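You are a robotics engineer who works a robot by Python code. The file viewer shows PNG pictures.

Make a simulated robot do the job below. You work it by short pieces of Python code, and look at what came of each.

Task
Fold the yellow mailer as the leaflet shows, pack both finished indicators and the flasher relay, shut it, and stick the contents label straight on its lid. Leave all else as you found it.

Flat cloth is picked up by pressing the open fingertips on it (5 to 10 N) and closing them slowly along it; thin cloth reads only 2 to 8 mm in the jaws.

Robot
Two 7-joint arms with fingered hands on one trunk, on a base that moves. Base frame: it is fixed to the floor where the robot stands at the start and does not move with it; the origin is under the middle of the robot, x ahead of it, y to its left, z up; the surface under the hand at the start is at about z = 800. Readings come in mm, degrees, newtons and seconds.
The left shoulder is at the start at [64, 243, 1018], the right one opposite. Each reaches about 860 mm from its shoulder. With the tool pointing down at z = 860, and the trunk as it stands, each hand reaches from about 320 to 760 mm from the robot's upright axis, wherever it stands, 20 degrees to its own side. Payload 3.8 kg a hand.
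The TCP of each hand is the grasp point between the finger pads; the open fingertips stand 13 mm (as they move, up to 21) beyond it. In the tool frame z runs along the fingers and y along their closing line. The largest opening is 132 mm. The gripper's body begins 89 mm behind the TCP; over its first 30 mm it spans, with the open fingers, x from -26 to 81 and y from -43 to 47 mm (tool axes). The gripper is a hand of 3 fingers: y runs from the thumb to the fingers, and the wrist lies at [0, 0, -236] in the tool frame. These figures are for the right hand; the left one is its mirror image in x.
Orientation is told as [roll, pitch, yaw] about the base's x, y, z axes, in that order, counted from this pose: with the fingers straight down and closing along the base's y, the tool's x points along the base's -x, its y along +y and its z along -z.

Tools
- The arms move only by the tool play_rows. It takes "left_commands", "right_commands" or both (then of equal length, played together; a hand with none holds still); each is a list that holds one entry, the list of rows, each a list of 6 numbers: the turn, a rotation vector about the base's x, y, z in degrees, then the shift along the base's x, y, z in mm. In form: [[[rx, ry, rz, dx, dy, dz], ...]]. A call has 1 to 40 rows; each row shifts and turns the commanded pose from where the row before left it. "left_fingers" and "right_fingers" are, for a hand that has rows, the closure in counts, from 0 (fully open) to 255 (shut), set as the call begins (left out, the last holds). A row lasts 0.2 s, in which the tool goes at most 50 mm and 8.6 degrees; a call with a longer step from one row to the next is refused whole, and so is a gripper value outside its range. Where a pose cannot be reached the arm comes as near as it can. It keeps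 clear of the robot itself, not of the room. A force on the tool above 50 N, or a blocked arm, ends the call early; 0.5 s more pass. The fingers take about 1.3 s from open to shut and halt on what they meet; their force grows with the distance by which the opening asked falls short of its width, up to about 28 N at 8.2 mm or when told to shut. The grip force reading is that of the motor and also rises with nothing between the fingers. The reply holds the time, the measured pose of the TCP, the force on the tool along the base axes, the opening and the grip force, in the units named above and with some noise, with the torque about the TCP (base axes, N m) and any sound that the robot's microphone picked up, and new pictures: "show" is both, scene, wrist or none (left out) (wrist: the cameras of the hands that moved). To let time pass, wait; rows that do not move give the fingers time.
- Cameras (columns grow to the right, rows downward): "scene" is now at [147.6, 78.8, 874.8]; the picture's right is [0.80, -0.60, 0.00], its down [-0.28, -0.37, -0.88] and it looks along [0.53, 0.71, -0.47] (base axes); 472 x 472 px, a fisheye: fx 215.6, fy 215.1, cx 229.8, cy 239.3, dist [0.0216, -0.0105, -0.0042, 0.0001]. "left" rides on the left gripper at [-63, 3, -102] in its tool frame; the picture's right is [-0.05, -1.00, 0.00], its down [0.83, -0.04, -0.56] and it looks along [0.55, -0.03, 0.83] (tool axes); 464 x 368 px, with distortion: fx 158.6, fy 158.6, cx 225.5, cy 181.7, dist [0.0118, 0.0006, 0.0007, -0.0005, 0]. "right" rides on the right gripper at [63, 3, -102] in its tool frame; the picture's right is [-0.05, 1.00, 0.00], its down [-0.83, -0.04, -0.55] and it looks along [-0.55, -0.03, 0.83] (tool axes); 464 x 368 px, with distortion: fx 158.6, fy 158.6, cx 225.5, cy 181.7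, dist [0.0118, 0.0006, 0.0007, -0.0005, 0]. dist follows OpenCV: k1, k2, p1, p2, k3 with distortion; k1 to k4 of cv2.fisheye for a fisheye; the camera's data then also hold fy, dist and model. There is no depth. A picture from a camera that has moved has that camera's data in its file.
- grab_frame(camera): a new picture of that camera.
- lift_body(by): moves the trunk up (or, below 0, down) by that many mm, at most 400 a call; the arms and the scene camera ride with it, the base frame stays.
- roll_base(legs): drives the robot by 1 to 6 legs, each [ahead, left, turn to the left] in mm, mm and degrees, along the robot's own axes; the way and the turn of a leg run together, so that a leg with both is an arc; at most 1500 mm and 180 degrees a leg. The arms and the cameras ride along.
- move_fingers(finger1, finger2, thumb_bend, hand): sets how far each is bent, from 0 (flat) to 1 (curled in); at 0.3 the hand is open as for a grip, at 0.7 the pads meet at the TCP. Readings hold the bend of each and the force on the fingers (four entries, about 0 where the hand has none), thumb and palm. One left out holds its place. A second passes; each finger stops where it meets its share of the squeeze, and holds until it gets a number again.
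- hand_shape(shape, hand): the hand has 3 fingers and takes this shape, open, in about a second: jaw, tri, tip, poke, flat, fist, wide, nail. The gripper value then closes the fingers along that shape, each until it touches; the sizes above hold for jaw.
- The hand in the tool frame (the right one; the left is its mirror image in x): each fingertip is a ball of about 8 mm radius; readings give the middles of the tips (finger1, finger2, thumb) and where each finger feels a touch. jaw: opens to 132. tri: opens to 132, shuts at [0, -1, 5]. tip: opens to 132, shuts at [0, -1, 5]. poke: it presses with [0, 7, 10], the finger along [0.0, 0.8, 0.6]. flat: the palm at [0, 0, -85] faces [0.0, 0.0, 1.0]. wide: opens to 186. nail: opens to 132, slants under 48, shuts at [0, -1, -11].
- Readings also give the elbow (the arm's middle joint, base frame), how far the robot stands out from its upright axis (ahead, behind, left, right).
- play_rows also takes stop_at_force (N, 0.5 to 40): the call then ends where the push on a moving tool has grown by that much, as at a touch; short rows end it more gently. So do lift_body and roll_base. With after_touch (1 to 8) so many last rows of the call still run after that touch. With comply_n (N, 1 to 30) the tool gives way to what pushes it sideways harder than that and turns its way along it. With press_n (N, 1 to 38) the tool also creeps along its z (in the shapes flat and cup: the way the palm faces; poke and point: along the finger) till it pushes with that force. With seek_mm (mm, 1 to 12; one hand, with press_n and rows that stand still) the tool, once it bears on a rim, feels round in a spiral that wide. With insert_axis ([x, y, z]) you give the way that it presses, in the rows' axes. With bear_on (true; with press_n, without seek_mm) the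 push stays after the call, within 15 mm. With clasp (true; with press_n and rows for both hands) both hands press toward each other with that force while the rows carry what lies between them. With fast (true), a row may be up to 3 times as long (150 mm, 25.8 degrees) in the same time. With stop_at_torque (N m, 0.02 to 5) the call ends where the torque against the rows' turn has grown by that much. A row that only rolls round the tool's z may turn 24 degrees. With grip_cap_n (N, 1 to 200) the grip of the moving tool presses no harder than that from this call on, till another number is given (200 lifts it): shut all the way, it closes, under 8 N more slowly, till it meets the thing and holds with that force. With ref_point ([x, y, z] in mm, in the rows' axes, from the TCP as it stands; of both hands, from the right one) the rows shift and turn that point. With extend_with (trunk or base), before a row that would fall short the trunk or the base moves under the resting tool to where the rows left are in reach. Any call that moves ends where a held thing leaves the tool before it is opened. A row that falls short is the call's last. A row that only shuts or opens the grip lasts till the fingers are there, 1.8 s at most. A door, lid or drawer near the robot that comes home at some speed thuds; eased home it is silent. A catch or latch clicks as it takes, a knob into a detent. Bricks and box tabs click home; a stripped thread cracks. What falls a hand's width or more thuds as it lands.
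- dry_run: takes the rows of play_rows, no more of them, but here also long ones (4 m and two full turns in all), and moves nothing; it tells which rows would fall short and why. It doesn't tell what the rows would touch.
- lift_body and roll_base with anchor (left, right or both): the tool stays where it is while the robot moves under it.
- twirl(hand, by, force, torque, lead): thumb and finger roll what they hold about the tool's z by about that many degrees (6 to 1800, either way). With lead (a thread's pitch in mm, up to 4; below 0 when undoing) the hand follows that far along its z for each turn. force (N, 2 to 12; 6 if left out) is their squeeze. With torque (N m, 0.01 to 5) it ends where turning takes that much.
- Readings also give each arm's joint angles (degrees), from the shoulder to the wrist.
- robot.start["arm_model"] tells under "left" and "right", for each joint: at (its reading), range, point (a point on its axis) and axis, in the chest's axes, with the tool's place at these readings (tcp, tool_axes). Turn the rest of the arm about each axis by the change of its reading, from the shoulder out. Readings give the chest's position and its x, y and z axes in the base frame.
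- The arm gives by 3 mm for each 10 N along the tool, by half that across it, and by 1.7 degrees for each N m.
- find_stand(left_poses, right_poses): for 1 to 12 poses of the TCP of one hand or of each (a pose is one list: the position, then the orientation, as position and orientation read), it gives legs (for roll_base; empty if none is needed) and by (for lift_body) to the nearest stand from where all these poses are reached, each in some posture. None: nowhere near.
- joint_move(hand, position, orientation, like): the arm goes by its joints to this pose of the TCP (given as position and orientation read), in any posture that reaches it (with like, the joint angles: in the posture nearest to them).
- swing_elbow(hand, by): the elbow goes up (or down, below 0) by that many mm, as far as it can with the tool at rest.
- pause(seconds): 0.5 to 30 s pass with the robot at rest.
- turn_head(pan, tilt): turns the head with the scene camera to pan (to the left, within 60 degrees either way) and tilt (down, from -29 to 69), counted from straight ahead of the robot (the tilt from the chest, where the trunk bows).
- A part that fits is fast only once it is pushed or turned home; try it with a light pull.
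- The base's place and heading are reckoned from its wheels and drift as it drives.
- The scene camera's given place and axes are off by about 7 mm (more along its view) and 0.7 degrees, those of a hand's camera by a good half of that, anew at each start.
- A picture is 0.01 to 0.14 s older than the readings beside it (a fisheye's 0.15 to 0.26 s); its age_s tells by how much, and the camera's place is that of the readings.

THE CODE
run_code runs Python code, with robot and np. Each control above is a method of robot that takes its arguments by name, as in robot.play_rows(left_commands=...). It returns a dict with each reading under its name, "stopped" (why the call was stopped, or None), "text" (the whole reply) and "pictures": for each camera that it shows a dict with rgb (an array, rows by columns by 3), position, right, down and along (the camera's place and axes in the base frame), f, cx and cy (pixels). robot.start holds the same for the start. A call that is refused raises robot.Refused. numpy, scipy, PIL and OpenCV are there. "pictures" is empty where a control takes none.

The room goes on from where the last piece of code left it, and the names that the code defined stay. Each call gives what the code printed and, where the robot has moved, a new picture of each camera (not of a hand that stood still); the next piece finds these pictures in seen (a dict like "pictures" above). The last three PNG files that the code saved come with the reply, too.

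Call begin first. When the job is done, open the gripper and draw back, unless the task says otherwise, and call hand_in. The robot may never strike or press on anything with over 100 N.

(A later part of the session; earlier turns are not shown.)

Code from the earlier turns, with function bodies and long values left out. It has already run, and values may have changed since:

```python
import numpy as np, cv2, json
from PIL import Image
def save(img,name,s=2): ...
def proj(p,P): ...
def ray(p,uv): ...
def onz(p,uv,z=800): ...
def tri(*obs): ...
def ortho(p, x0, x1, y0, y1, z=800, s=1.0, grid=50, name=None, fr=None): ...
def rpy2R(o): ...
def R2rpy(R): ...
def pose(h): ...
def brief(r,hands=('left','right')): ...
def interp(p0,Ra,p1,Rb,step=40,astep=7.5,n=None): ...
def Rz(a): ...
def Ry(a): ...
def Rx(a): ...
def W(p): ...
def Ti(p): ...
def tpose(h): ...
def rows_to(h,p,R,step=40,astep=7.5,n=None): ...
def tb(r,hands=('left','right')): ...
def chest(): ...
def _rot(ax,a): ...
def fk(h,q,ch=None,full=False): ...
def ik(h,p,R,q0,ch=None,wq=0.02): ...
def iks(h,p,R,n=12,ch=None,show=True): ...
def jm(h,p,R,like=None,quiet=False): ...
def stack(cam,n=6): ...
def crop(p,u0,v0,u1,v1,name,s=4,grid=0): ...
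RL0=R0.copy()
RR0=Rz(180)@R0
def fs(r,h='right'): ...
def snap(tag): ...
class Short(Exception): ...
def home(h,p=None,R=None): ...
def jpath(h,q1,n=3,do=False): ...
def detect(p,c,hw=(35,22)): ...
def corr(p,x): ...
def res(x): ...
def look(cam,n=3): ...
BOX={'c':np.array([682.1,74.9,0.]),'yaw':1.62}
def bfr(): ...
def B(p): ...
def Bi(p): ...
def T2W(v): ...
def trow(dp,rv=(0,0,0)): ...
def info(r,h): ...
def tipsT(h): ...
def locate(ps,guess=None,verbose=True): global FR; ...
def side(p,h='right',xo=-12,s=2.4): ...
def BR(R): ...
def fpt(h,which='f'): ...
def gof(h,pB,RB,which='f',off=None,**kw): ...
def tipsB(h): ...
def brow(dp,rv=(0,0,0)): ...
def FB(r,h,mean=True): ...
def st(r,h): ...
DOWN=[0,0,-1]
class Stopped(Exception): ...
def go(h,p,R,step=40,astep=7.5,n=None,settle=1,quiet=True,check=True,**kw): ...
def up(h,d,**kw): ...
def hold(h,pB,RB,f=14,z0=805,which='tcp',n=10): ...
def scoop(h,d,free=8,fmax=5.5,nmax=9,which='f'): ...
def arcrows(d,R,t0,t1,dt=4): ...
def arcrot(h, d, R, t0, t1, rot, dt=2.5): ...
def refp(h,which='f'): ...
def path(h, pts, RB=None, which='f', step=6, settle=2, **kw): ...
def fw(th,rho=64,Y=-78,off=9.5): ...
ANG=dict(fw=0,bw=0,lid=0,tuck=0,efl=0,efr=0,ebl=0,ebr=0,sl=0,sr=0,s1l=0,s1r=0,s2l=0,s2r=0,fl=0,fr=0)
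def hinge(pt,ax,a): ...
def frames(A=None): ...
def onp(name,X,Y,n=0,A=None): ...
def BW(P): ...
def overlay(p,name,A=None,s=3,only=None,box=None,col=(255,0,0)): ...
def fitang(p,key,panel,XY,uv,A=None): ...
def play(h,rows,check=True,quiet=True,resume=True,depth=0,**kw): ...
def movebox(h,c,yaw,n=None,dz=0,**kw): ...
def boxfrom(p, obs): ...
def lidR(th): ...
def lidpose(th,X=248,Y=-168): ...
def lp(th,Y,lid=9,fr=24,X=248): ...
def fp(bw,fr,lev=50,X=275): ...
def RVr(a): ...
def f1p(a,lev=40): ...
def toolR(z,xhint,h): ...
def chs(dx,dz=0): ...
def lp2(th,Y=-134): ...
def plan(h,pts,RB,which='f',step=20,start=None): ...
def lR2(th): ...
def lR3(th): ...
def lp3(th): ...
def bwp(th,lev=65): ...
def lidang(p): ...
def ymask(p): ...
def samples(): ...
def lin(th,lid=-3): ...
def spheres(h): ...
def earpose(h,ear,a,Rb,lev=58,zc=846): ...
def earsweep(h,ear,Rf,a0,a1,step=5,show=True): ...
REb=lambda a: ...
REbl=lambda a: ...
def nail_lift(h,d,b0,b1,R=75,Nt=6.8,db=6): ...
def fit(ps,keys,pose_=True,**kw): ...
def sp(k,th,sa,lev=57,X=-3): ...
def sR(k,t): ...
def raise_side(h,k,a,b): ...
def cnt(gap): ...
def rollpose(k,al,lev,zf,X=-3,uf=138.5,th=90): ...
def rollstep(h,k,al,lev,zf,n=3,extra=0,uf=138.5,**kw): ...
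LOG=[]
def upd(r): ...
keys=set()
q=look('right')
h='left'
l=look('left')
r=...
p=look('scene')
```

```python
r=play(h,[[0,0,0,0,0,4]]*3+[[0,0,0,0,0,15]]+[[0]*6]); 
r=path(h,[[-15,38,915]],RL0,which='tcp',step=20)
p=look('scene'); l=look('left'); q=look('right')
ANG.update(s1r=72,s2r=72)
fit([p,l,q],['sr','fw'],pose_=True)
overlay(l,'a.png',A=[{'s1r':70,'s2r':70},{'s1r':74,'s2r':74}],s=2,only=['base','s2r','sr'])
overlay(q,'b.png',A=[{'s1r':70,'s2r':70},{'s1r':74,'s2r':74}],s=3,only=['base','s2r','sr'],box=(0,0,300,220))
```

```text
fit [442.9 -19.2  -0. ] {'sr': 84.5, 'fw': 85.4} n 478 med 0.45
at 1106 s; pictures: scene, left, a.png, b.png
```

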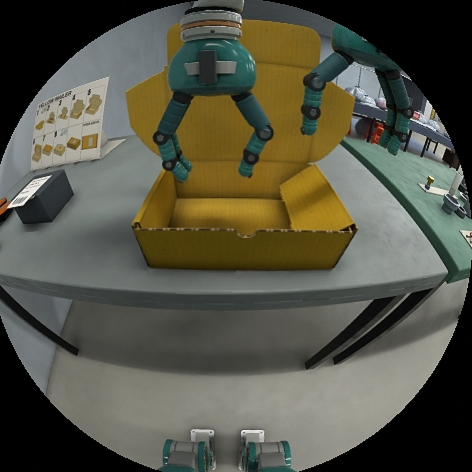

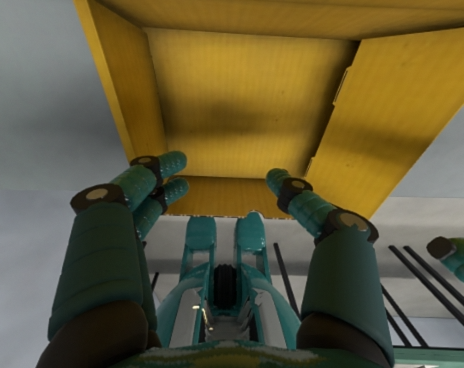

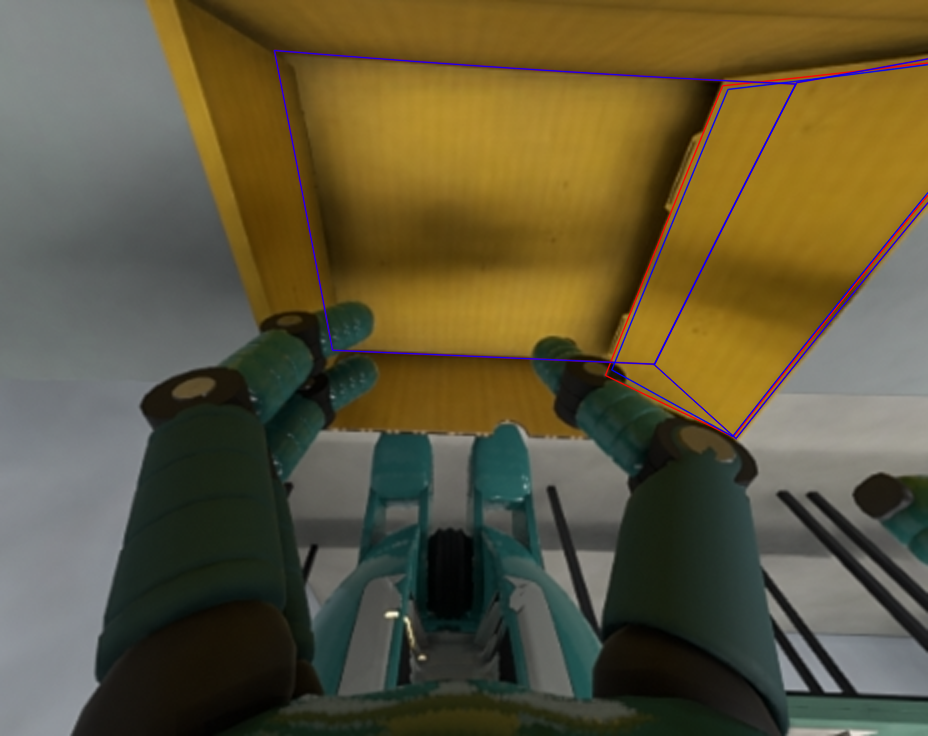

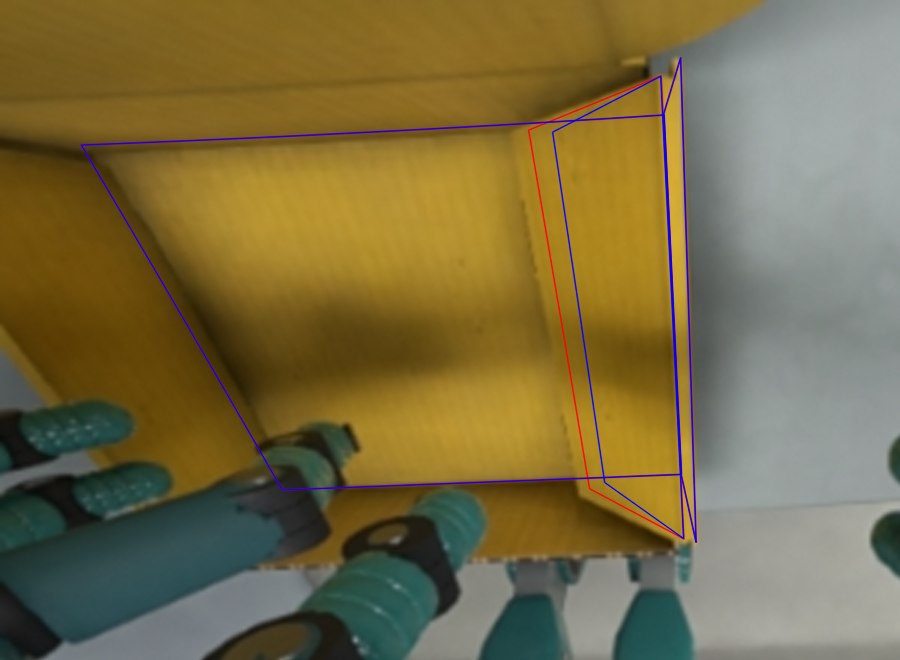

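```python
r=play('left',[[0]*6]*2,left_fingers=100)
r=hold('left',[-15,32],RL0,f=14,z0=826)
h='right';k='r'
r=play(h,[[0]*6]*3,right_fingers=148)
tcp,tilt,dist,T=rollpose(k,212,50,48,uf=146); print(tcp,tilt,dist)
r=path(h,[tcp+[0,0,70],tcp],sR(k,tilt),which='tcp',step=15); st(r,h)
for al,lev,zf,uf in [(222,50,42,141),(233,51,39,138.5),(244,52,36,138),(253,51,34,138),(261,49,34,138),(268,48,34,138)]:
    r=rollstep(h,k,al,lev,zf,uf=uf,grip_cap_n=12)
r=play(h,[[0]*6]*5,right_fingers=255,grip_cap_n=12); fs(r,h); st(r,h)
```

```text
L tips [[-2.4, 81.2, 813.0], [-26.9, 80.5, 812.5], [-14.3, -16.5, 812.0]] F [-1.9  0.9 13.5] ff [4.5, 3.8, 0.0, 0.1, 5.0, 0.0] touch [[-11.0, 51.4, 14.2], [11.6, 51.2, 13.7], [0.3, -55.0, 13.6]] |  []
[  -3.         -111.72541864  860.73493996] 13.313447122002009 72.57205035643292
R tips [[10.6, -144.0, 847.4], [-13.8, -144.9, 847.1], [-1.9, -74.8, 864.1]] F [ 0.3 -0.1 -0.1] ff [0.0, 0.1, 0.0, 0.0, 0.1, 0.0] touch None |  []
222 R tips [[9.5, -140.7, 841.1], [-15.2, -141.2, 840.7], [-3.3, -78.2, 856.8]] F [ 0.1 -0.   0.1] ff [0.0, 0.1, 0.0, 0.0, 0.0, 0.1] touch None |  []
233 R tips [[9.4, -136.1, 840.5], [-14.2, -135.6, 840.4], [-2.6, -87.7, 850.1]] F [-0.5 -2.7  2.2] ff [0.5, 1.0, 0.0, 0.1, 0.2, 0.0] touch [[12.1, 17.7, 6.3], [-11.8, 18.2, 6.7], None] |  []
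244 R tips [[9.3, -136.5, 834.5], [-14.9, -136.9, 832.7], [-2.5, -93.1, 836.9]] F [-0.3 -1.9  2.1] ff [0.6, 0.9, 0.1, 0.0, 0.4, 0.0] touch [[12.0, 15.8, 4.8], [-12.2, 14.9, 5.6], [0.1, -13.8, 6.0]] |  []
253 R tips [[9.5, -136.1, 833.6], [-14.6, -136.0, 834.0], [-3.2, -98.6, 835.2]] F [-0.1 -3.6  0.8] ff [1.0, 1.4, 0.0, 0.0, 0.6, 0.0] touch [[11.7, 12.4, 3.9], [-11.4, 12.2, 4.1], [-0.2, -9.9, 4.8]] |  []
261 R tips [[7.9, -136.2, 833.2], [-15.4, -136.4, 835.3], [-4.8, -109.3, 835.4]] F [ 0.1 -2.8  0.2] ff [0.9, 1.7, 0.1, 0.0, 0.9, 0.0] touch [[12.9, 7.1, 5.0], [-11.0, 6.6, 4.3], [0.7, -4.5, 3.8]] |  []
268 R tips [[11.5, -136.8, 834.5], [-12.7, -136.7, 834.8], [-0.5, -113.9, 834.4]] F [-1.6 -1.4 -0.2] ff [2.2, 2.9, 0.0, 0.1, 4.3, 0.1] touch [[12.8, 6.6, 3.7], [-12.2, 6.3, 3.8], [0.1, -3.7, 3.2]] |  []
jaw [[11.9, 11.4, 3.8], [-12.2, 10.9, 3.1], [0.5, -10.9, 2.9]] [0.69, 0.69, 0.68] [4.2, 5.0, 0.1, 0.1, 7.8, 0.0] 10.1 12.0 None
R tips [[10.9, -136.4, 834.8], [-13.2, -136.0, 835.5], [-0.6, -114.1, 834.5]] F [-1.6 -1.1  0.6] ff [4.2, 5.0, 0.1, 0.1, 7.8, 0.0] touch [[12.0, 4.5, 4.5], [-12.0, 5.6, 4.4], [0.1, -3.9, 2.7]] |  []
at 1127 s; pictures: scene, right, left
```

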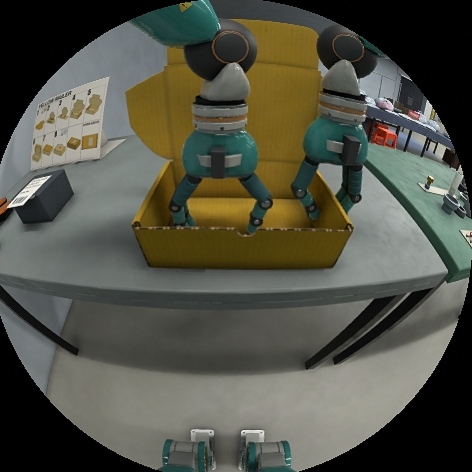

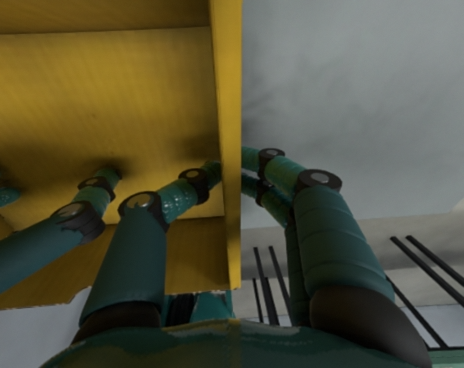

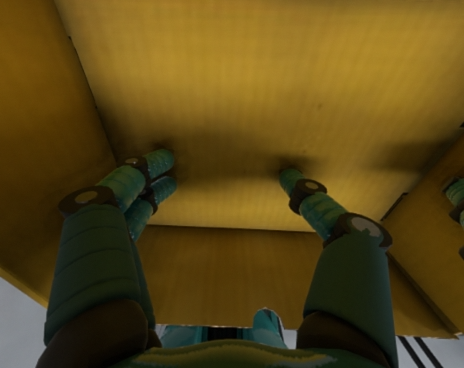

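```python
for c in (232,222,200,150):
    r=play(h,[[0]*6]*3,right_fingers=c)
st(r,h)
r=play(h,[[0,0,0,0,0,14]]*5+[[0]*6]); st(r,h)
r=path(h,[[-3,-124.5,902],[-3,-124.5,895]],RR0,which='f',step=10); st(r,h)
q=look('right'); overlay(q,'a.png',A={'sr':90,'s1r':90,'s2r':90},s=2,only=['base','s2r','sr'])
```

```text
R tips [[10.9, -157.7, 835.8], [-13.0, -156.9, 836.0], [-0.8, -86.3, 833.0]] F [-0.3  0.7  0. ] ff [0.0, 0.0, 0.0, 0.0, 0.8, 0.0] touch [None, None, [0.1, -29.7, 9.3]] |  []
R tips [[9.9, -158.1, 905.8], [-14.0, -157.3, 906.0], [-2.1, -86.1, 902.2]] F [-0.2 -0.   0.8] ff [0.1, 0.0, 0.0, 0.1, 0.0, 0.1] touch None |  []
R tips [[8.4, -125.7, 894.8], [-15.5, -124.6, 895.0], [-3.1, -53.5, 894.9]] F [ 0.2  0.2 -0.1] ff [0.0, 0.0, 0.0, 0.0, 0.0, 0.0] touch None |  []
at 1135 s; pictures: scene, right, a.png
```

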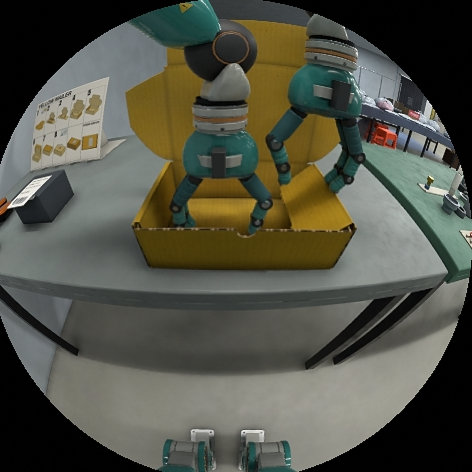

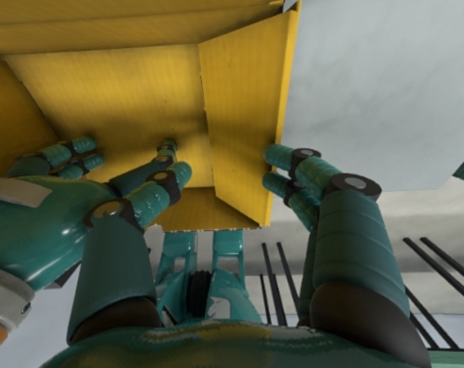

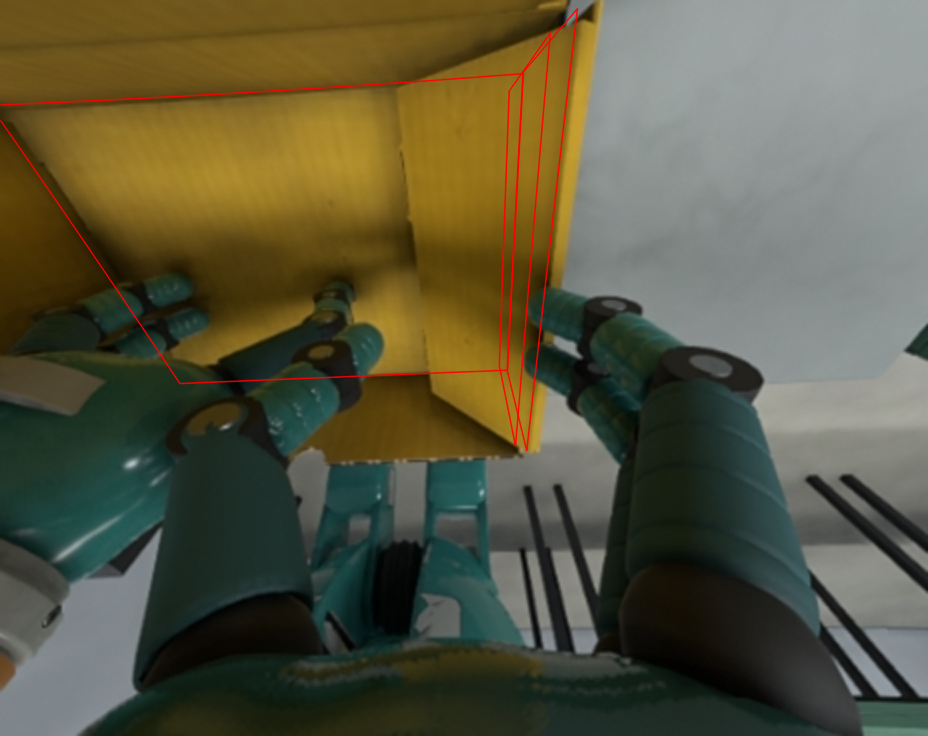

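```python
tcp,tilt,dist,T=rollpose(k,212,50,48,uf=146)
r=path(h,[tcp+[0,0,45],tcp],sR(k,tilt),which='tcp',step=15); st(r,h)
for al,lev,zf,uf in [(222,50,42,141),(233,50,38,138.5),(244,50,35,138),(253,48,33,138),(261,46,33,138),(268,45,33,138)]:
    r=rollstep(h,k,al,lev,zf,uf=uf,grip_cap_n=12)
r=play(h,[[0]*6]*4,right_fingers=255,grip_cap_n=14); fs(r,h); st(r,h); tb(r,(h,))
r=play(h,[[0]*6]*4,press_n=6,insert_axis=DOWN); st(r,h)
r=play(h,[brow([0,0,0],[-2.5,0,0])]*4+[[0]*6]*2,press_n=9,insert_axis=DOWN); st(r,h); tb(r,(h,))
```

```text
R tips [[8.5, -145.1, 847.7], [-15.4, -144.3, 848.0], [-3.6, -75.0, 864.2]] F [ 0.   0.1 -0.3] ff [0.1, 0.0, 0.0, 0.0, 0.1, 0.0] touch None |  []
222 R tips [[10.4, -139.6, 840.7], [-13.8, -140.2, 841.0], [-2.5, -78.1, 856.3]] F [ 0.1  0.3 -0.1] ff [0.2, 0.0, 0.1, 0.0, 0.0, 0.0] touch None |  []
233 R tips [[9.3, -136.1, 838.1], [-14.8, -137.2, 838.1], [-3.2, -91.3, 848.9]] F [ 0.6 -2.6  1.7] ff [0.7, 0.8, 0.0, 0.1, 0.2, 0.0] touch [[11.2, 16.8, 5.7], [-11.8, 17.0, 5.8], None] |  []
244 R tips [[7.5, -136.1, 836.3], [-16.4, -135.4, 835.7], [-4.7, -92.5, 842.4]] F [ 0.5 -2.6  2.7] ff [0.8, 1.1, 0.1, 0.0, 0.4, 0.1] touch [[10.9, 15.4, 6.1], [-12.1, 15.0, 5.9], [-0.2, -12.3, 7.1]] |  []
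253 R tips [[9.0, -135.6, 832.6], [-14.8, -135.2, 832.8], [-3.2, -100.5, 839.0]] F [-1.6 -2.7  2. ] ff [0.9, 1.0, 0.0, 0.0, 0.6, 0.0] touch [[12.1, 11.1, 5.9], [-12.0, 11.6, 5.8], [0.4, -10.6, 4.1]] |  []
261 R tips [[8.0, -137.0, 831.5], [-15.7, -137.1, 833.5], [-4.1, -108.8, 836.4]] F [ 1.2 -1.   0.4] ff [0.7, 0.4, 0.0, 0.0, 1.0, 0.0] touch [[12.3, 6.9, 6.4], [-11.5, 7.2, 5.3], [-0.9, -6.5, 3.2]] |  []
268 R tips [[9.4, -135.5, 833.4], [-14.4, -135.5, 832.6], [-2.6, -111.6, 837.9]] F [-2.4 -0.5  0.4] ff [1.1, 0.9, 0.0, 0.0, 1.2, 0.0] touch [[10.6, 5.4, 6.6], [-11.9, 4.7, 4.8], [-0.2, -3.9, 3.4]] |  []
jaw [[11.6, 11.1, 4.9], [-12.1, 10.7, 4.0], [0.5, -11.2, 3.1]] [0.69, 0.69, 0.68] [5.9, 5.4, 0.1, 0.0, 10.7, 0.0] 8.4 13.9 None
R tips [[9.4, -134.6, 832.9], [-14.3, -134.3, 833.9], [-1.7, -112.6, 836.9]] F [-1.1 -0.5  0.2] ff [5.9, 5.4, 0.1, 0.0, 10.7, 0.0] touch [[11.1, 4.8, 5.0], [-12.0, 5.3, 5.2], [0.2, -4.2, 3.5]] |  []
t 1146.8 stopped: None
  right [ 440.7 -143.3  838.9] [ -5.5  -0.2 180. ] F [-1.8 -0.9  0.3] w 8.4 g 13.9 J [110, 46, -126, 99, -68, 40, -33]
  > right joints allow a turn about the tool's z of: [220.0, -140.0]
R tips [[11.8, -135.3, 832.4], [-12.5, -135.4, 833.0], [-0.6, -115.1, 835.4]] F [-0.8 -1.6  6.1] ff [6.7, 6.5, 0.0, 0.1, 11.3, 0.0] touch [[12.0, 5.2, 5.5], [-11.8, 5.4, 5.0], [0.5, -4.1, 2.2]] |  []
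R tips [[11.4, -134.3, 832.7], [-12.0, -133.4, 833.2], [-0.4, -112.0, 834.6]] F [-0.5 -0.4  8.1] ff [7.4, 6.3, 0.0, 0.0, 13.1, 0.0] touch [[11.9, 6.6, 4.0], [-12.5, 6.0, 4.4], [-0.1, -3.7, 3.1]] |  []
t 1149.8 stopped: None
  right [ 442.9 -141.6  836.4] [4.500e+00 1.000e-01 1.799e+02] F [ 0.4 -1.2  7.2] w 9.4 g 13.7 J [114, 39, -129, 97, -70, 45, -25]
  > right joints allow a turn about the tool's z of: [210.0, -150.0]
at 1150 s; pictures: scene, right
```

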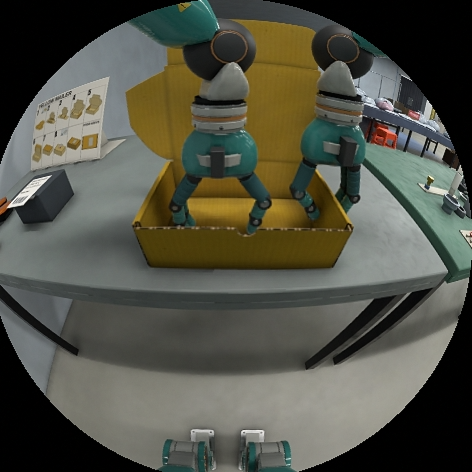

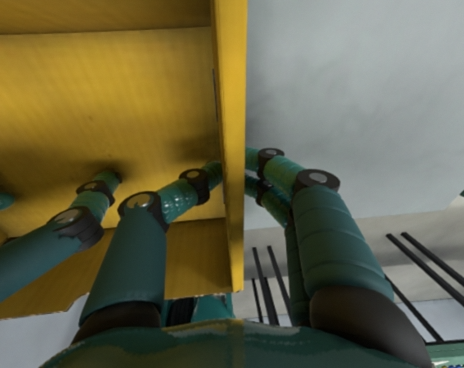

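```python
r=play(h,[brow([0,0,0],[-2,0,0])]*3+[[0]*6]*4,press_n=16,insert_axis=DOWN,grip_cap_n=20); st(r,h); tb(r,(h,))
l=look('left'); Image.fromarray(cv2.resize(l['rgb'][80:300,300:464],None,fx=4,fy=4,interpolation=cv2.INTER_CUBIC)).save('b.png')
```

```text
R tips [[11.0, -133.9, 833.5], [-12.1, -134.2, 833.3], [-0.6, -113.8, 832.8]] F [-1.4  0.5 15.5] ff [11.2, 9.8, 0.0, 0.0, 21.4, 0.0] touch [[11.1, 5.6, 3.6], [-12.2, 6.0, 3.5], [0.6, -2.3, 2.3]] |  []
t 1151.7 stopped: None
  right [ 442.6 -140.9  836. ] [ 10.3   0.  179.9] F [-1.3  0.6 15.3] w 9.3 g 20.0 J [114, 34, -130, 94, -70, 49, -22]
  > right joints allow a turn about the tool's z of: [200.0, -150.0]
at 1152 s; pictures: scene, right, b.png
```

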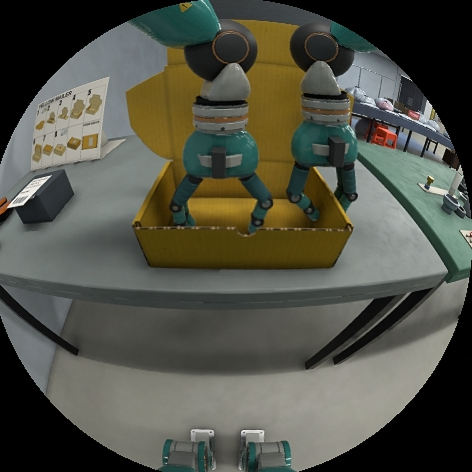

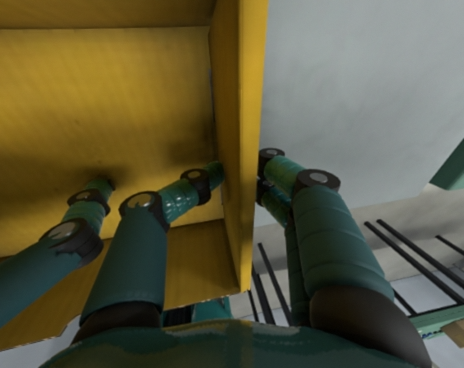

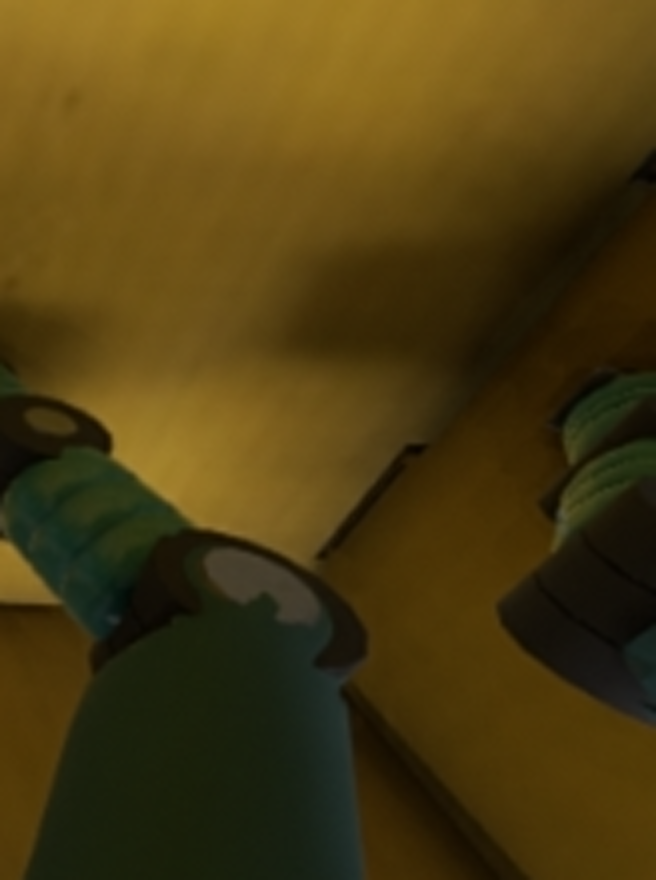

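```python
r=play(h,[[0]*6]*5,press_n=6,insert_axis=DOWN,grip_cap_n=10); st(r,h)
r=play(h,[[0,0,0,0,0,-0.5]]*4+[[0]*6]*2,grip_cap_n=5); st(r,h); fs(r,h)
r=play(h,[[0,0,0,0,0,-0.7]]*4+[[0]*6]*2,grip_cap_n=3); st(r,h); fs(r,h)
for c in (232,226,220,200):
    r=play(h,[[0,0,0,0,0,-0.4]]*2+[[0]*6],right_fingers=c); fs(r,h)
st(r,h)
l=look('left'); Image.fromarray(cv2.resize(l['rgb'][80:300,300:464],None,fx=4,fy=4,interpolation=cv2.INTER_CUBIC)).save('b.png')
```

```text
R tips [[10.4, -134.9, 834.3], [-12.7, -135.3, 834.1], [-1.3, -113.1, 832.7]] F [-0.1  0.5  7.2] ff [5.2, 4.1, 0.0, 0.0, 9.7, 0.0] touch [[10.3, 6.8, 3.6], [-11.5, 5.6, 3.6], [0.3, -4.5, 4.1]] |  []
R tips [[9.8, -134.2, 833.1], [-14.0, -135.1, 831.4], [-2.4, -112.3, 830.0]] F [-0.5 -0.9  6.8] ff [3.2, 2.2, 0.0, 0.1, 4.4, 0.0] touch [[11.0, 5.5, 3.0], [-11.9, 5.1, 3.3], [0.3, -4.9, 5.4]] |  []
jaw [[11.9, 9.9, 4.0], [-11.9, 10.6, 5.8], [-0.5, -12.1, 3.0]] [0.69, 0.68, 0.68] [3.2, 2.2, 0.0, 0.1, 4.4, 0.0] 8.7 5.7 None
R tips [[11.8, -132.5, 829.0], [-12.6, -134.2, 829.1], [-0.4, -110.6, 826.7]] F [0.1 0.2 3.5] ff [1.6, 1.2, 0.0, 0.0, 2.7, 0.0] touch [[10.6, 4.7, 2.5], [-11.4, 4.7, 3.3], [-0.4, -5.0, 5.2]] |  []
jaw [[11.9, 9.9, 4.0], [-12.5, 11.6, 4.3], [-0.4, -12.1, 2.4]] [0.68, 0.68, 0.67] [1.6, 1.2, 0.0, 0.0, 2.7, 0.0] 10.0 3.0 None
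jaw [[11.5, 12.1, 4.0], [-12.8, 13.1, 5.2], [-0.2, -12.8, 3.8]] [0.68, 0.67, 0.67] [0.4, 0.0, 0.0, 0.0, 1.2, 0.1] 11.2 0.1 None
jaw [[12.0, 12.9, 4.3], [-12.3, 13.5, 5.2], [0.3, -15.4, 3.1]] [0.67, 0.66, 0.66] [0.0, 0.0, 0.1, 0.1, 0.9, 0.1] 14.2 0.0 None
jaw [[11.9, 14.3, 4.7], [-11.8, 16.7, 4.6], [0.0, -16.9, 3.5]] [0.66, 0.65, 0.64] [0.0, 0.0, 0.1, 0.0, 0.8, 0.1] 18.1 0.0 None
jaw [[12.1, 22.0, 5.1], [-12.0, 22.2, 5.0], [-0.2, -24.8, 4.5]] [0.62, 0.61, 0.61] [0.0, 0.0, 0.0, 0.0, 0.9, 0.0] 29.0 0.1 None
R tips [[10.6, -146.3, 823.9], [-13.5, -146.4, 824.1], [-1.5, -100.1, 816.1]] F [-0.5  1.6  0. ] ff [0.0, 0.0, 0.0, 0.0, 0.9, 0.0] touch [None, None, [-0.2, -18.1, 6.6]] |  []
at 1161 s; pictures: scene, right, b.png
```

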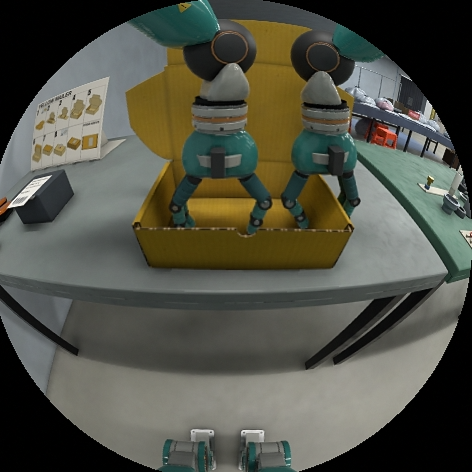

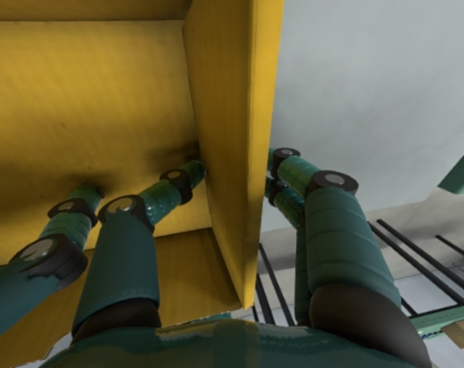

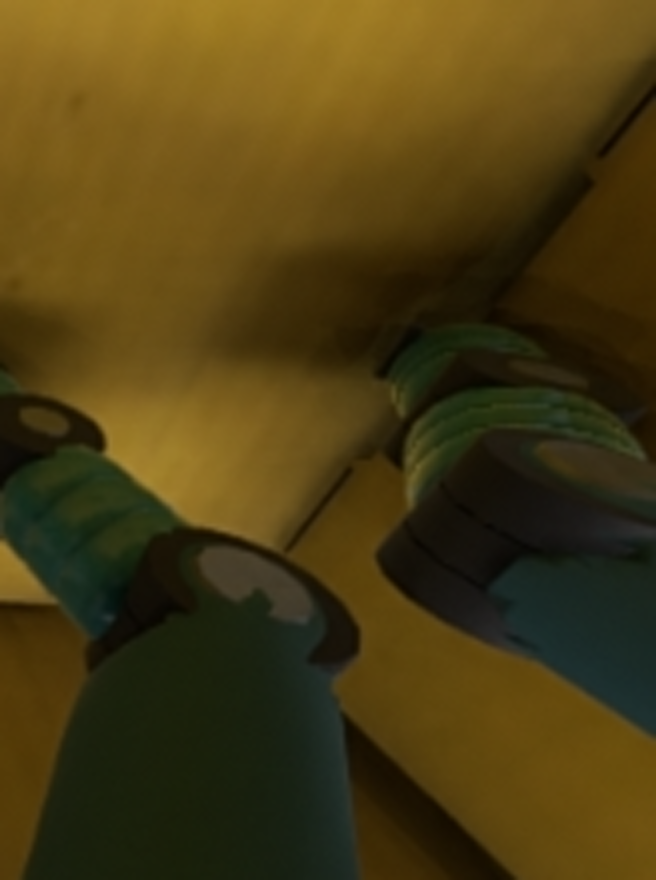

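```python
h='right'
r=gof(h,[-3,-124,830],sR('r',8),which='tcp',n=5,settle=1); st(r,h)
r=play(h,[[0]*6]*3,right_fingers=222); 
r=play(h,[[0]*6]*5,right_fingers=255,grip_cap_n=5); st(r,h); fs(r,h)
r=play('left',[[0,0,0,0,0,4]]*3+[[0,0,0,0,0,20]]*4+[[0]*6]); 
r=play('left',[[0]*6]*2,left_fingers=140)
rows=plan('left',[[-50,-40,945],[-55,-100,925],[-55,-123.5,897],[-55,-123.5,885]],[sR('l',35),sR('l',45),sR('l',45),sR('l',45)],which='t')
print(robot.dry_run(left_commands=[rows])['text'])
```

```text
R tips [[9.3, -146.2, 823.3], [-14.8, -146.4, 823.2], [-3.3, -100.6, 831.1]] F [ 0.3  0.9 -0.5] ff [0.1, 0.0, 0.2, 0.0, 0.7, 0.0] touch [None, None, [-0.3, -15.6, 5.6]] |  []
R tips [[9.4, -136.1, 825.0], [-13.8, -137.0, 825.6], [-2.2, -112.1, 830.2]] F [-0.1  0.4 -0. ] ff [1.9, 0.8, 0.0, 0.1, 1.9, 0.0] touch [[11.5, 5.2, 6.2], [-11.7, 5.0, 5.3], [0.3, -4.6, 2.2]] |  []
jaw [[11.4, 11.0, 4.8], [-11.8, 11.9, 4.0], [-0.2, -13.4, 2.9]] [0.68, 0.68, 0.67] [1.9, 0.8, 0.0, 0.1, 1.9, 0.0] 11.1 4.7 None
every row is in reach
left fingertips at the last pose, as now bent (base frame): [[407.0, 45.0, 831.0], [384.0, 37.0, 830.0], [413.0, -9.0, 884.0]]
at 1171 s; pictures: scene, right, left
```

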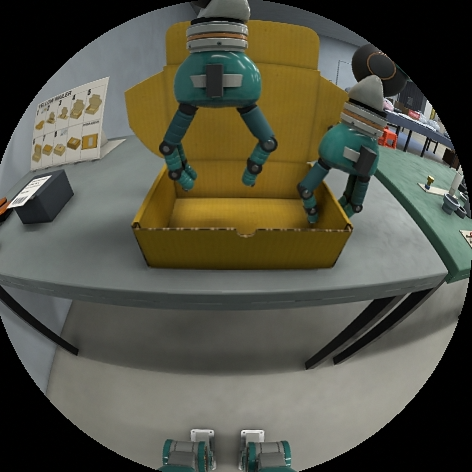

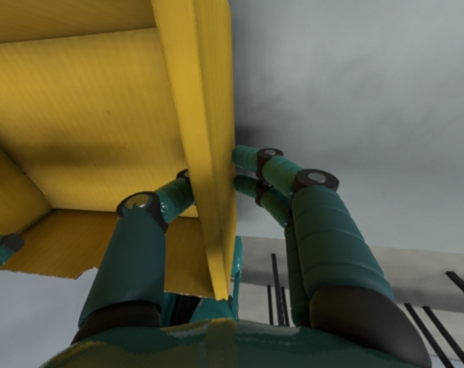

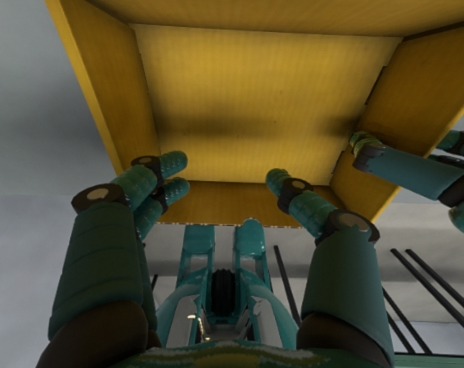

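```python
r=path('left',[[-45,-30,945],[-55,-90,925]],[sR('l',30),sR('l',45)],which='t',step=15); st(r,'left')
r=path('left',[[-55,-123,910],[-55,-123.5,898]],sR('l',45),which='t',step=8); st(r,'left'); st(r,'right')
p=look('scene'); Image.fromarray(cv2.resize(p['rgb'][80:280,200:400],None,fx=5,fy=5,interpolation=cv2.INTER_CUBIC)).save('a.png')
```

```text
L tips [[-43.8, -38.3, 871.3], [-67.3, -37.2, 870.7], [-54.9, -90.0, 925.4]] F [ 0.1 -0.   0. ] ff [0.0, 0.0, 0.0, 0.1, 0.0, 0.0] touch None |  []
L tips [[-43.7, -72.1, 841.6], [-67.2, -71.0, 840.8], [-55.4, -123.7, 895.6]] F [-0.  -0.2  0. ] ff [0.1, 0.1, 0.0, 0.0, 0.0, 0.0] touch None |  []
R tips [[9.8, -135.6, 823.9], [-13.4, -135.9, 823.6], [-1.4, -112.5, 827.9]] F [-0.3  0.1 -0. ] ff [2.6, 1.1, 0.0, 0.1, 3.6, 0.0] touch [[11.3, 4.9, 6.0], [-12.2, 5.6, 5.2], [0.3, -5.7, 2.8]] |  []
at 1176 s; pictures: scene, left, a.png
```

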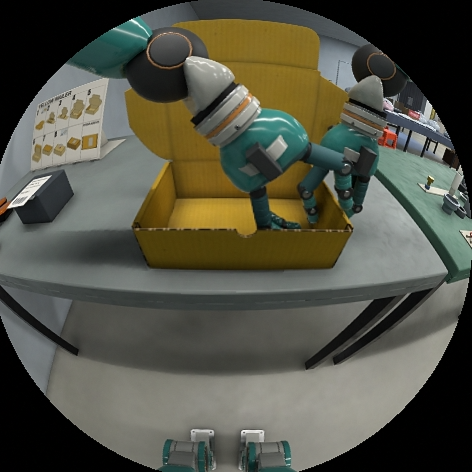

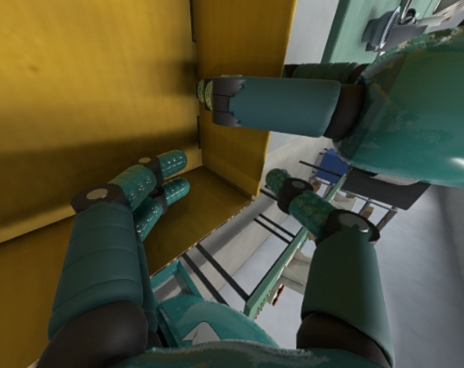

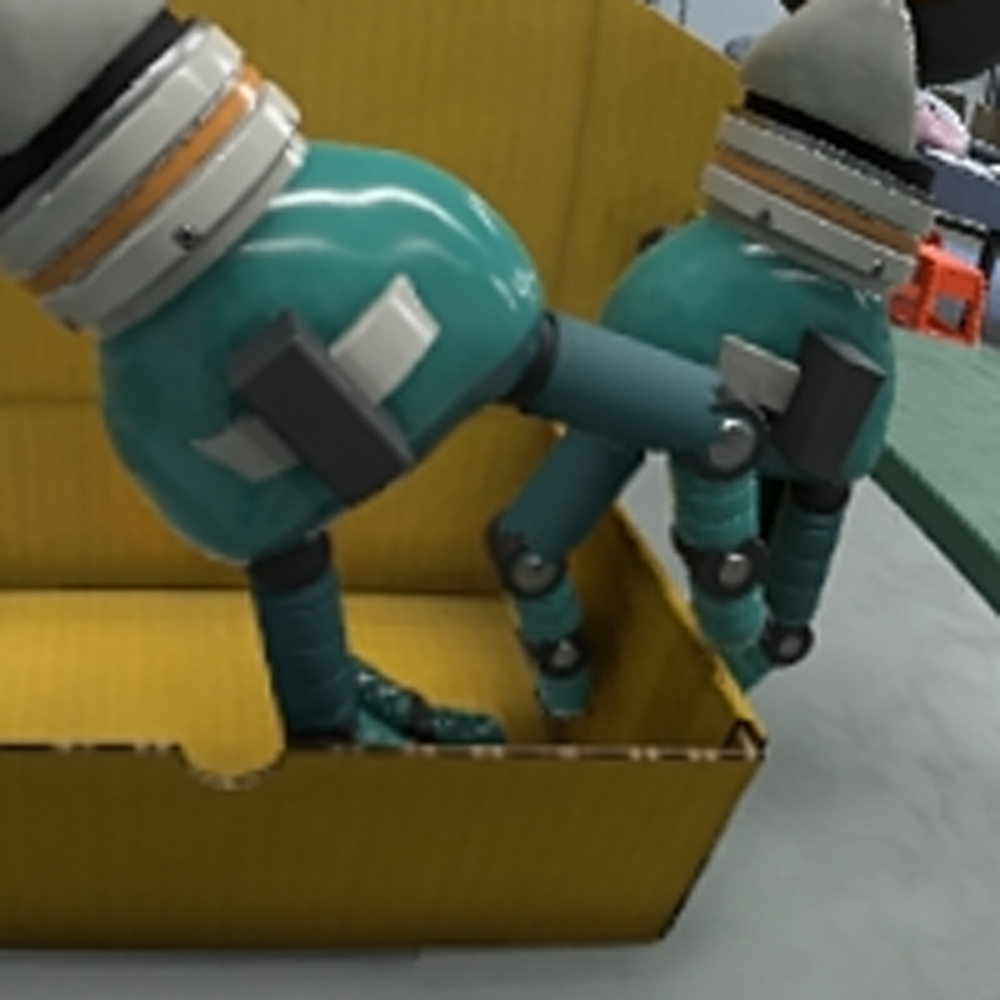

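```python
r=play('left',[[0,0,0,0,0,-1]]*12,stop_at_force=1.5); st(r,'left')
for f in (4,8,12,16,20):
    r=play('left',[[0]*6]*5,press_n=f,insert_axis=DOWN); st(r,'left')
    if 'click' in r['text']: break
st(r,'right')
```

```text
L tips [[-45.0, -71.9, 836.4], [-68.4, -70.8, 835.6], [-56.8, -124.6, 891.1]] F [0.4 0.8 2. ] ff [0.0, 0.1, 0.0, 0.0, 1.4, 0.1] touch [None, None, [0.2, -32.1, 7.4]] | stopped in row 9 (left hand): the force  []
L tips [[-43.9, -73.1, 834.0], [-67.4, -71.9, 833.2], [-55.8, -125.6, 888.9]] F [-0.2  0.1  2.8] ff [0.0, 0.0, 0.0, 0.0, 4.0, 0.0] touch [None, None, [1.0, -32.8, 5.9]] |  []
L tips [[-44.5, -73.5, 834.3], [-68.0, -72.3, 833.4], [-56.6, -125.6, 889.5]] F [-0.5 -0.   6.6] ff [0.0, 0.1, 0.0, 0.1, 7.0, 0.1] touch [None, None, [-0.3, -34.0, 6.5]] |  []
L tips [[-43.1, -73.3, 832.5], [-66.6, -72.2, 831.4], [-55.3, -125.2, 887.9]] F [-1.   0.3 11. ] ff [0.0, 0.0, 0.0, 0.1, 10.6, 0.0] touch [None, None, [-0.1, -33.4, 5.2]] |  []
L tips [[-42.9, -75.0, 831.7], [-66.4, -73.9, 830.6], [-55.2, -126.4, 887.5]] F [-1.6  0.3 14.3] ff [0.0, 0.0, 0.0, 0.0, 14.5, 0.1] touch [None, None, [0.0, -35.1, 6.9]] |  []
L tips [[-42.0, -75.5, 830.6], [-65.5, -74.4, 829.5], [-54.4, -126.7, 886.6]] F [-1.7  0.3 18.6] ff [0.0, 0.0, 0.1, 0.0, 18.7, 0.1] touch [None, None, [-0.3, -33.9, 6.4]] |  []
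R tips [[9.5, -135.6, 823.7], [-13.7, -135.9, 823.4], [-1.7, -112.5, 827.7]] F [ 2.1 -1.4 -0.1] ff [3.2, 1.6, 0.1, 0.0, 3.6, 0.0] touch [[10.5, 3.9, 6.6], [-11.4, 5.2, 5.8], [0.3, -4.7, 2.6]] |  []
at 1185 s; pictures: scene, left
```

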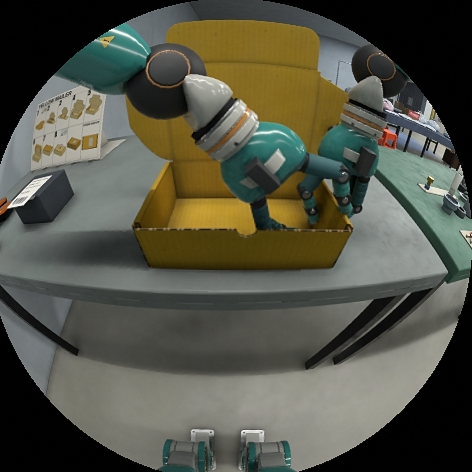

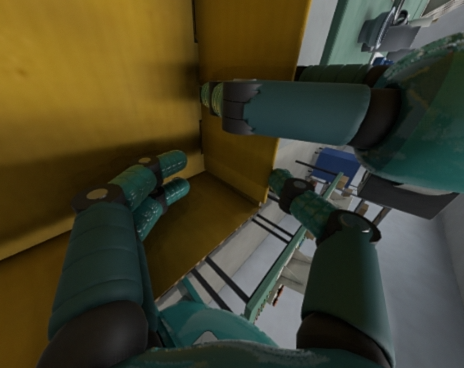

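```python
l=look('left'); Image.fromarray(cv2.resize(l['rgb'][0:200,150:300],None,fx=5,fy=5,interpolation=cv2.INTER_CUBIC)).save('a.png')
r=play('left',[[0,0,0,0,0,3]]*3+[brow([0,3.5,0])]+[[0]*6]*2); st(r,'left')
r=play('left',[[0,0,0,0,0,-1]]*12,stop_at_force=1.5); st(r,'left')
r=play('left',[[0]*6]*6,press_n=12,insert_axis=DOWN,bear_on=True); st(r,'left')
if 'click' not in r['text']:
    for c in (240,235,230,226):
        r=play('right',[[0]*6]*4,right_fingers=c); fs(r,'right')
        if 'click' in r['text']: break
st(r,'left'); st(r,'right')
l=look('left'); Image.fromarray(cv2.resize(l['rgb'][0:200,150:300],None,fx=5,fy=5,interpolation=cv2.INTER_CUBIC)).save('b.png')
```

```text
L tips [[-42.9, -72.3, 835.5], [-66.4, -71.2, 834.5], [-55.2, -123.2, 888.4]] F [-0.7 -4.3  8.7] ff [0.1, 0.0, 0.0, 0.1, 8.7, 0.0] touch [None, None, [-0.4, -30.8, 7.6]] |  []
L tips [[-43.7, -72.2, 836.3], [-67.1, -71.1, 835.2], [-56.0, -122.5, 888.9]] F [ 0.1 -2.2  3.4] ff [0.0, 0.0, 0.0, 0.0, 4.0, 0.1] touch [None, None, [0.5, -29.8, 7.1]] | stopped in row 3 (left hand): the force  []
L tips [[-41.8, -69.7, 832.6], [-65.3, -68.6, 831.6], [-53.9, -122.2, 889.2]] F [-0.2 -0.8  8.8] ff [0.0, 0.0, 0.0, 0.0, 11.3, 0.0] touch [None, None, [-0.3, -34.5, 6.8]] |  []
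jaw [[11.5, 11.4, 4.7], [-12.0, 11.0, 3.5], [-0.3, -14.4, 4.2]] [0.69, 0.69, 0.67] [0.7, 0.2, 0.0, 0.0, 1.4, 0.1] 8.7 0.0 None
jaw [[11.5, 11.4, 4.7], [-11.7, 12.1, 4.3], [-0.2, -14.5, 3.6]] [0.68, 0.68, 0.66] [0.2, 0.1, 0.0, 0.0, 1.1, 0.1] 11.2 0.1 None
jaw [[12.1, 12.6, 5.8], [-11.5, 13.2, 5.4], [0.2, -16.3, 3.8]] [0.68, 0.67, 0.66] [0.0, 0.0, 0.0, 0.1, 0.2, 0.1] 11.1 0.1 None
jaw [[11.8, 12.6, 5.5], [-12.3, 13.5, 4.6], [-0.1, -17.8, 3.6]] [0.67, 0.67, 0.66] [0.1, 0.0, 0.0, 0.0, 0.0, 0.0] 12.4 0.1 None
L tips [[-42.6, -70.5, 833.7], [-66.1, -69.4, 832.7], [-54.9, -122.2, 888.2]] F [ 0.  -1.2 11.5] ff [0.0, 0.1, 0.0, 0.0, 10.8, 0.1] touch [None, None, [-0.2, -34.1, 7.3]] |  []
R tips [[8.6, -135.1, 824.0], [-15.5, -136.1, 824.7], [-3.2, -105.3, 830.1]] F [0.3 0.  0.2] ff [0.1, 0.0, 0.0, 0.0, 0.0, 0.0] touch None |  []
at 1194 s; pictures: scene, right, left, a.png, b.png
```

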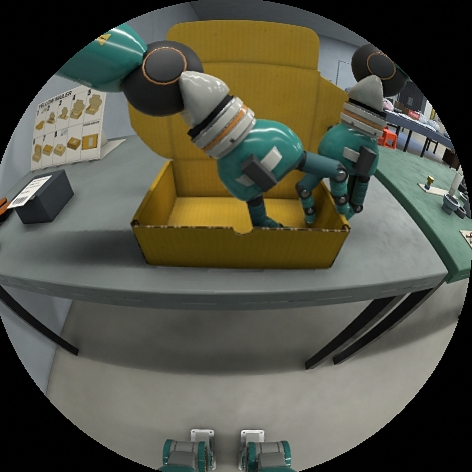

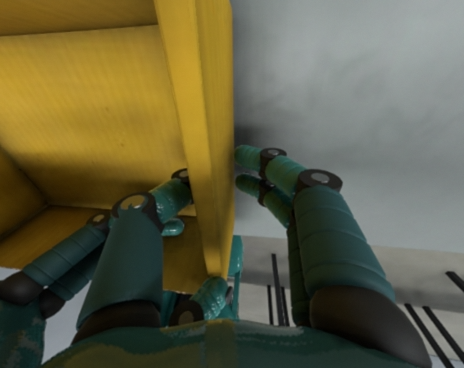

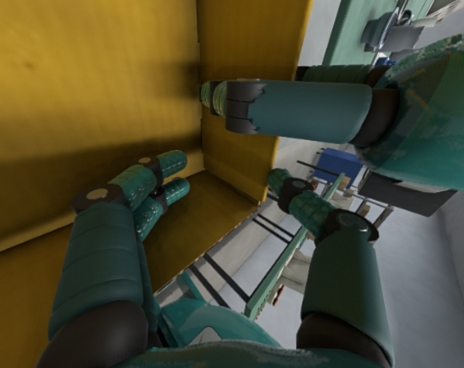

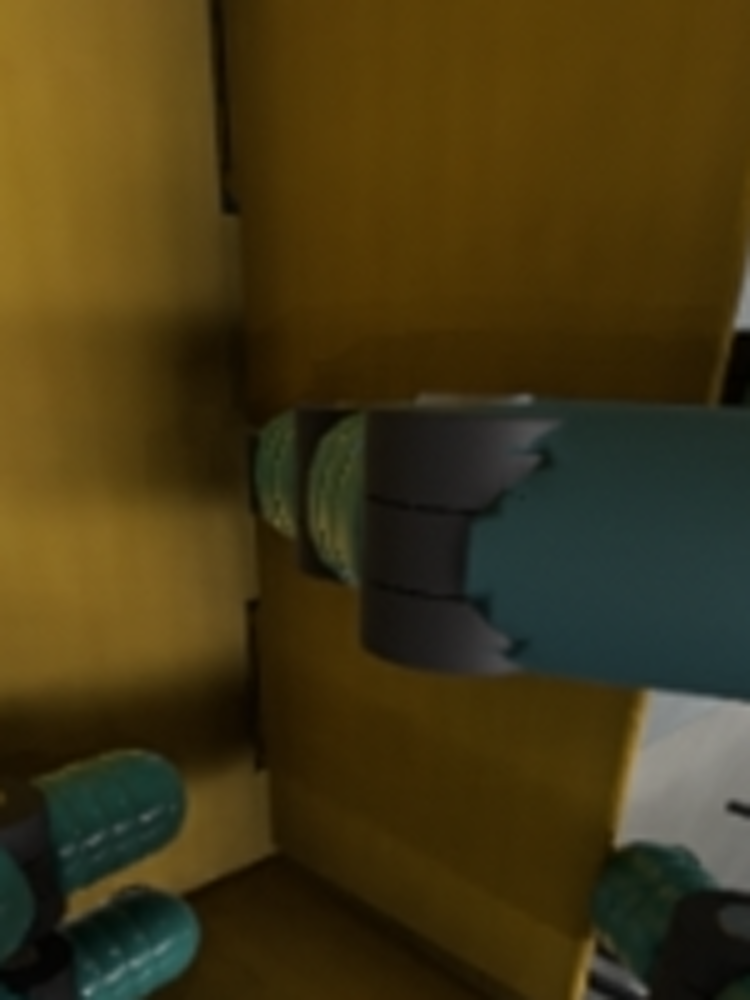

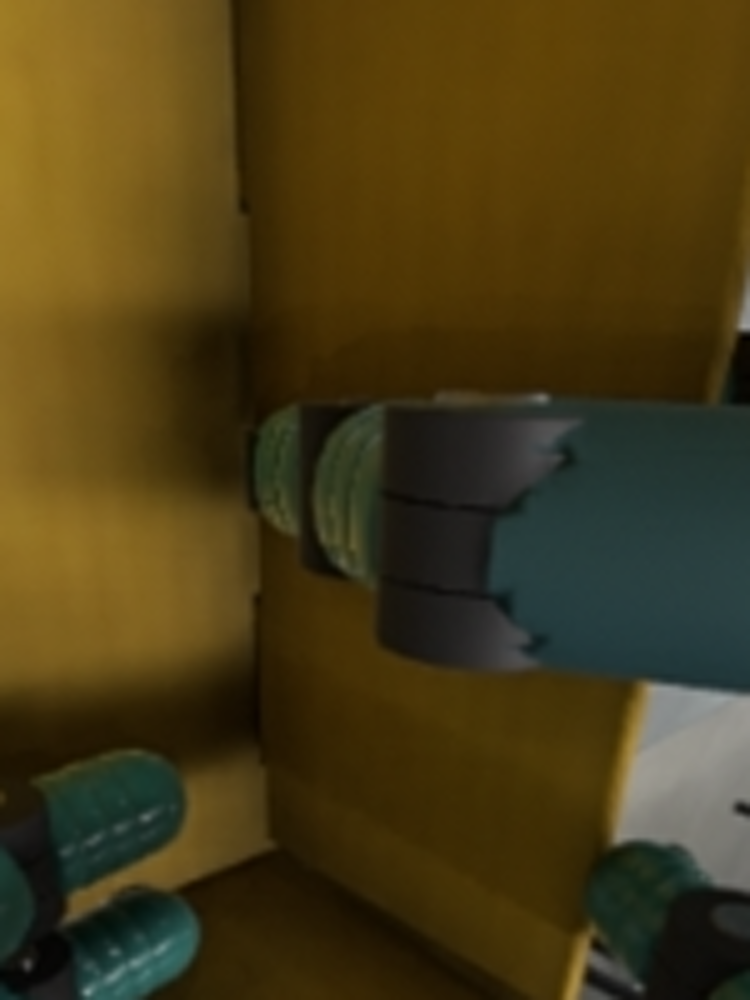

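```python
r=play('left',[[0,0,0,0,0,2.5]]*6+[[0]*6]*2); st(r,'left')
p=look('scene'); l=look('left'); q=look('right')
ANG.update(sr=90,s1r=90,s2r=90)
fit([p,q],['fw'],pose_=True)
overlay(q,'a.png',s=2,only=['base','s2r','sr','s1r'])
overlay(l,'b.png',s=3,only=['base','s2r','sr','s1r'],box=(150,0,400,260))
print(tipsB('left'),tipsB('right'))
```

```text
L tips [[-44.0, -69.0, 841.8], [-67.5, -67.9, 841.0], [-55.9, -121.7, 895.4]] F [-0.1 -0.6  0.2] ff [0.0, 0.1, 0.0, 0.1, 0.0, 0.1] touch None |  []
fit [446.5 -17.5  -0.9] {'fw': 84.1} n 334 med 0.4
[[ -46.5  -71.5  841.8]
 [ -70.   -70.8  841. ]
 [ -57.6 -124.4  895.4]] [[   8.4 -139.7  824.4]
 [ -15.7 -140.   824.2]
 [  -4.5 -107.3  830.2]]
at 1196 s; pictures: scene, left, a.png, b.png
```

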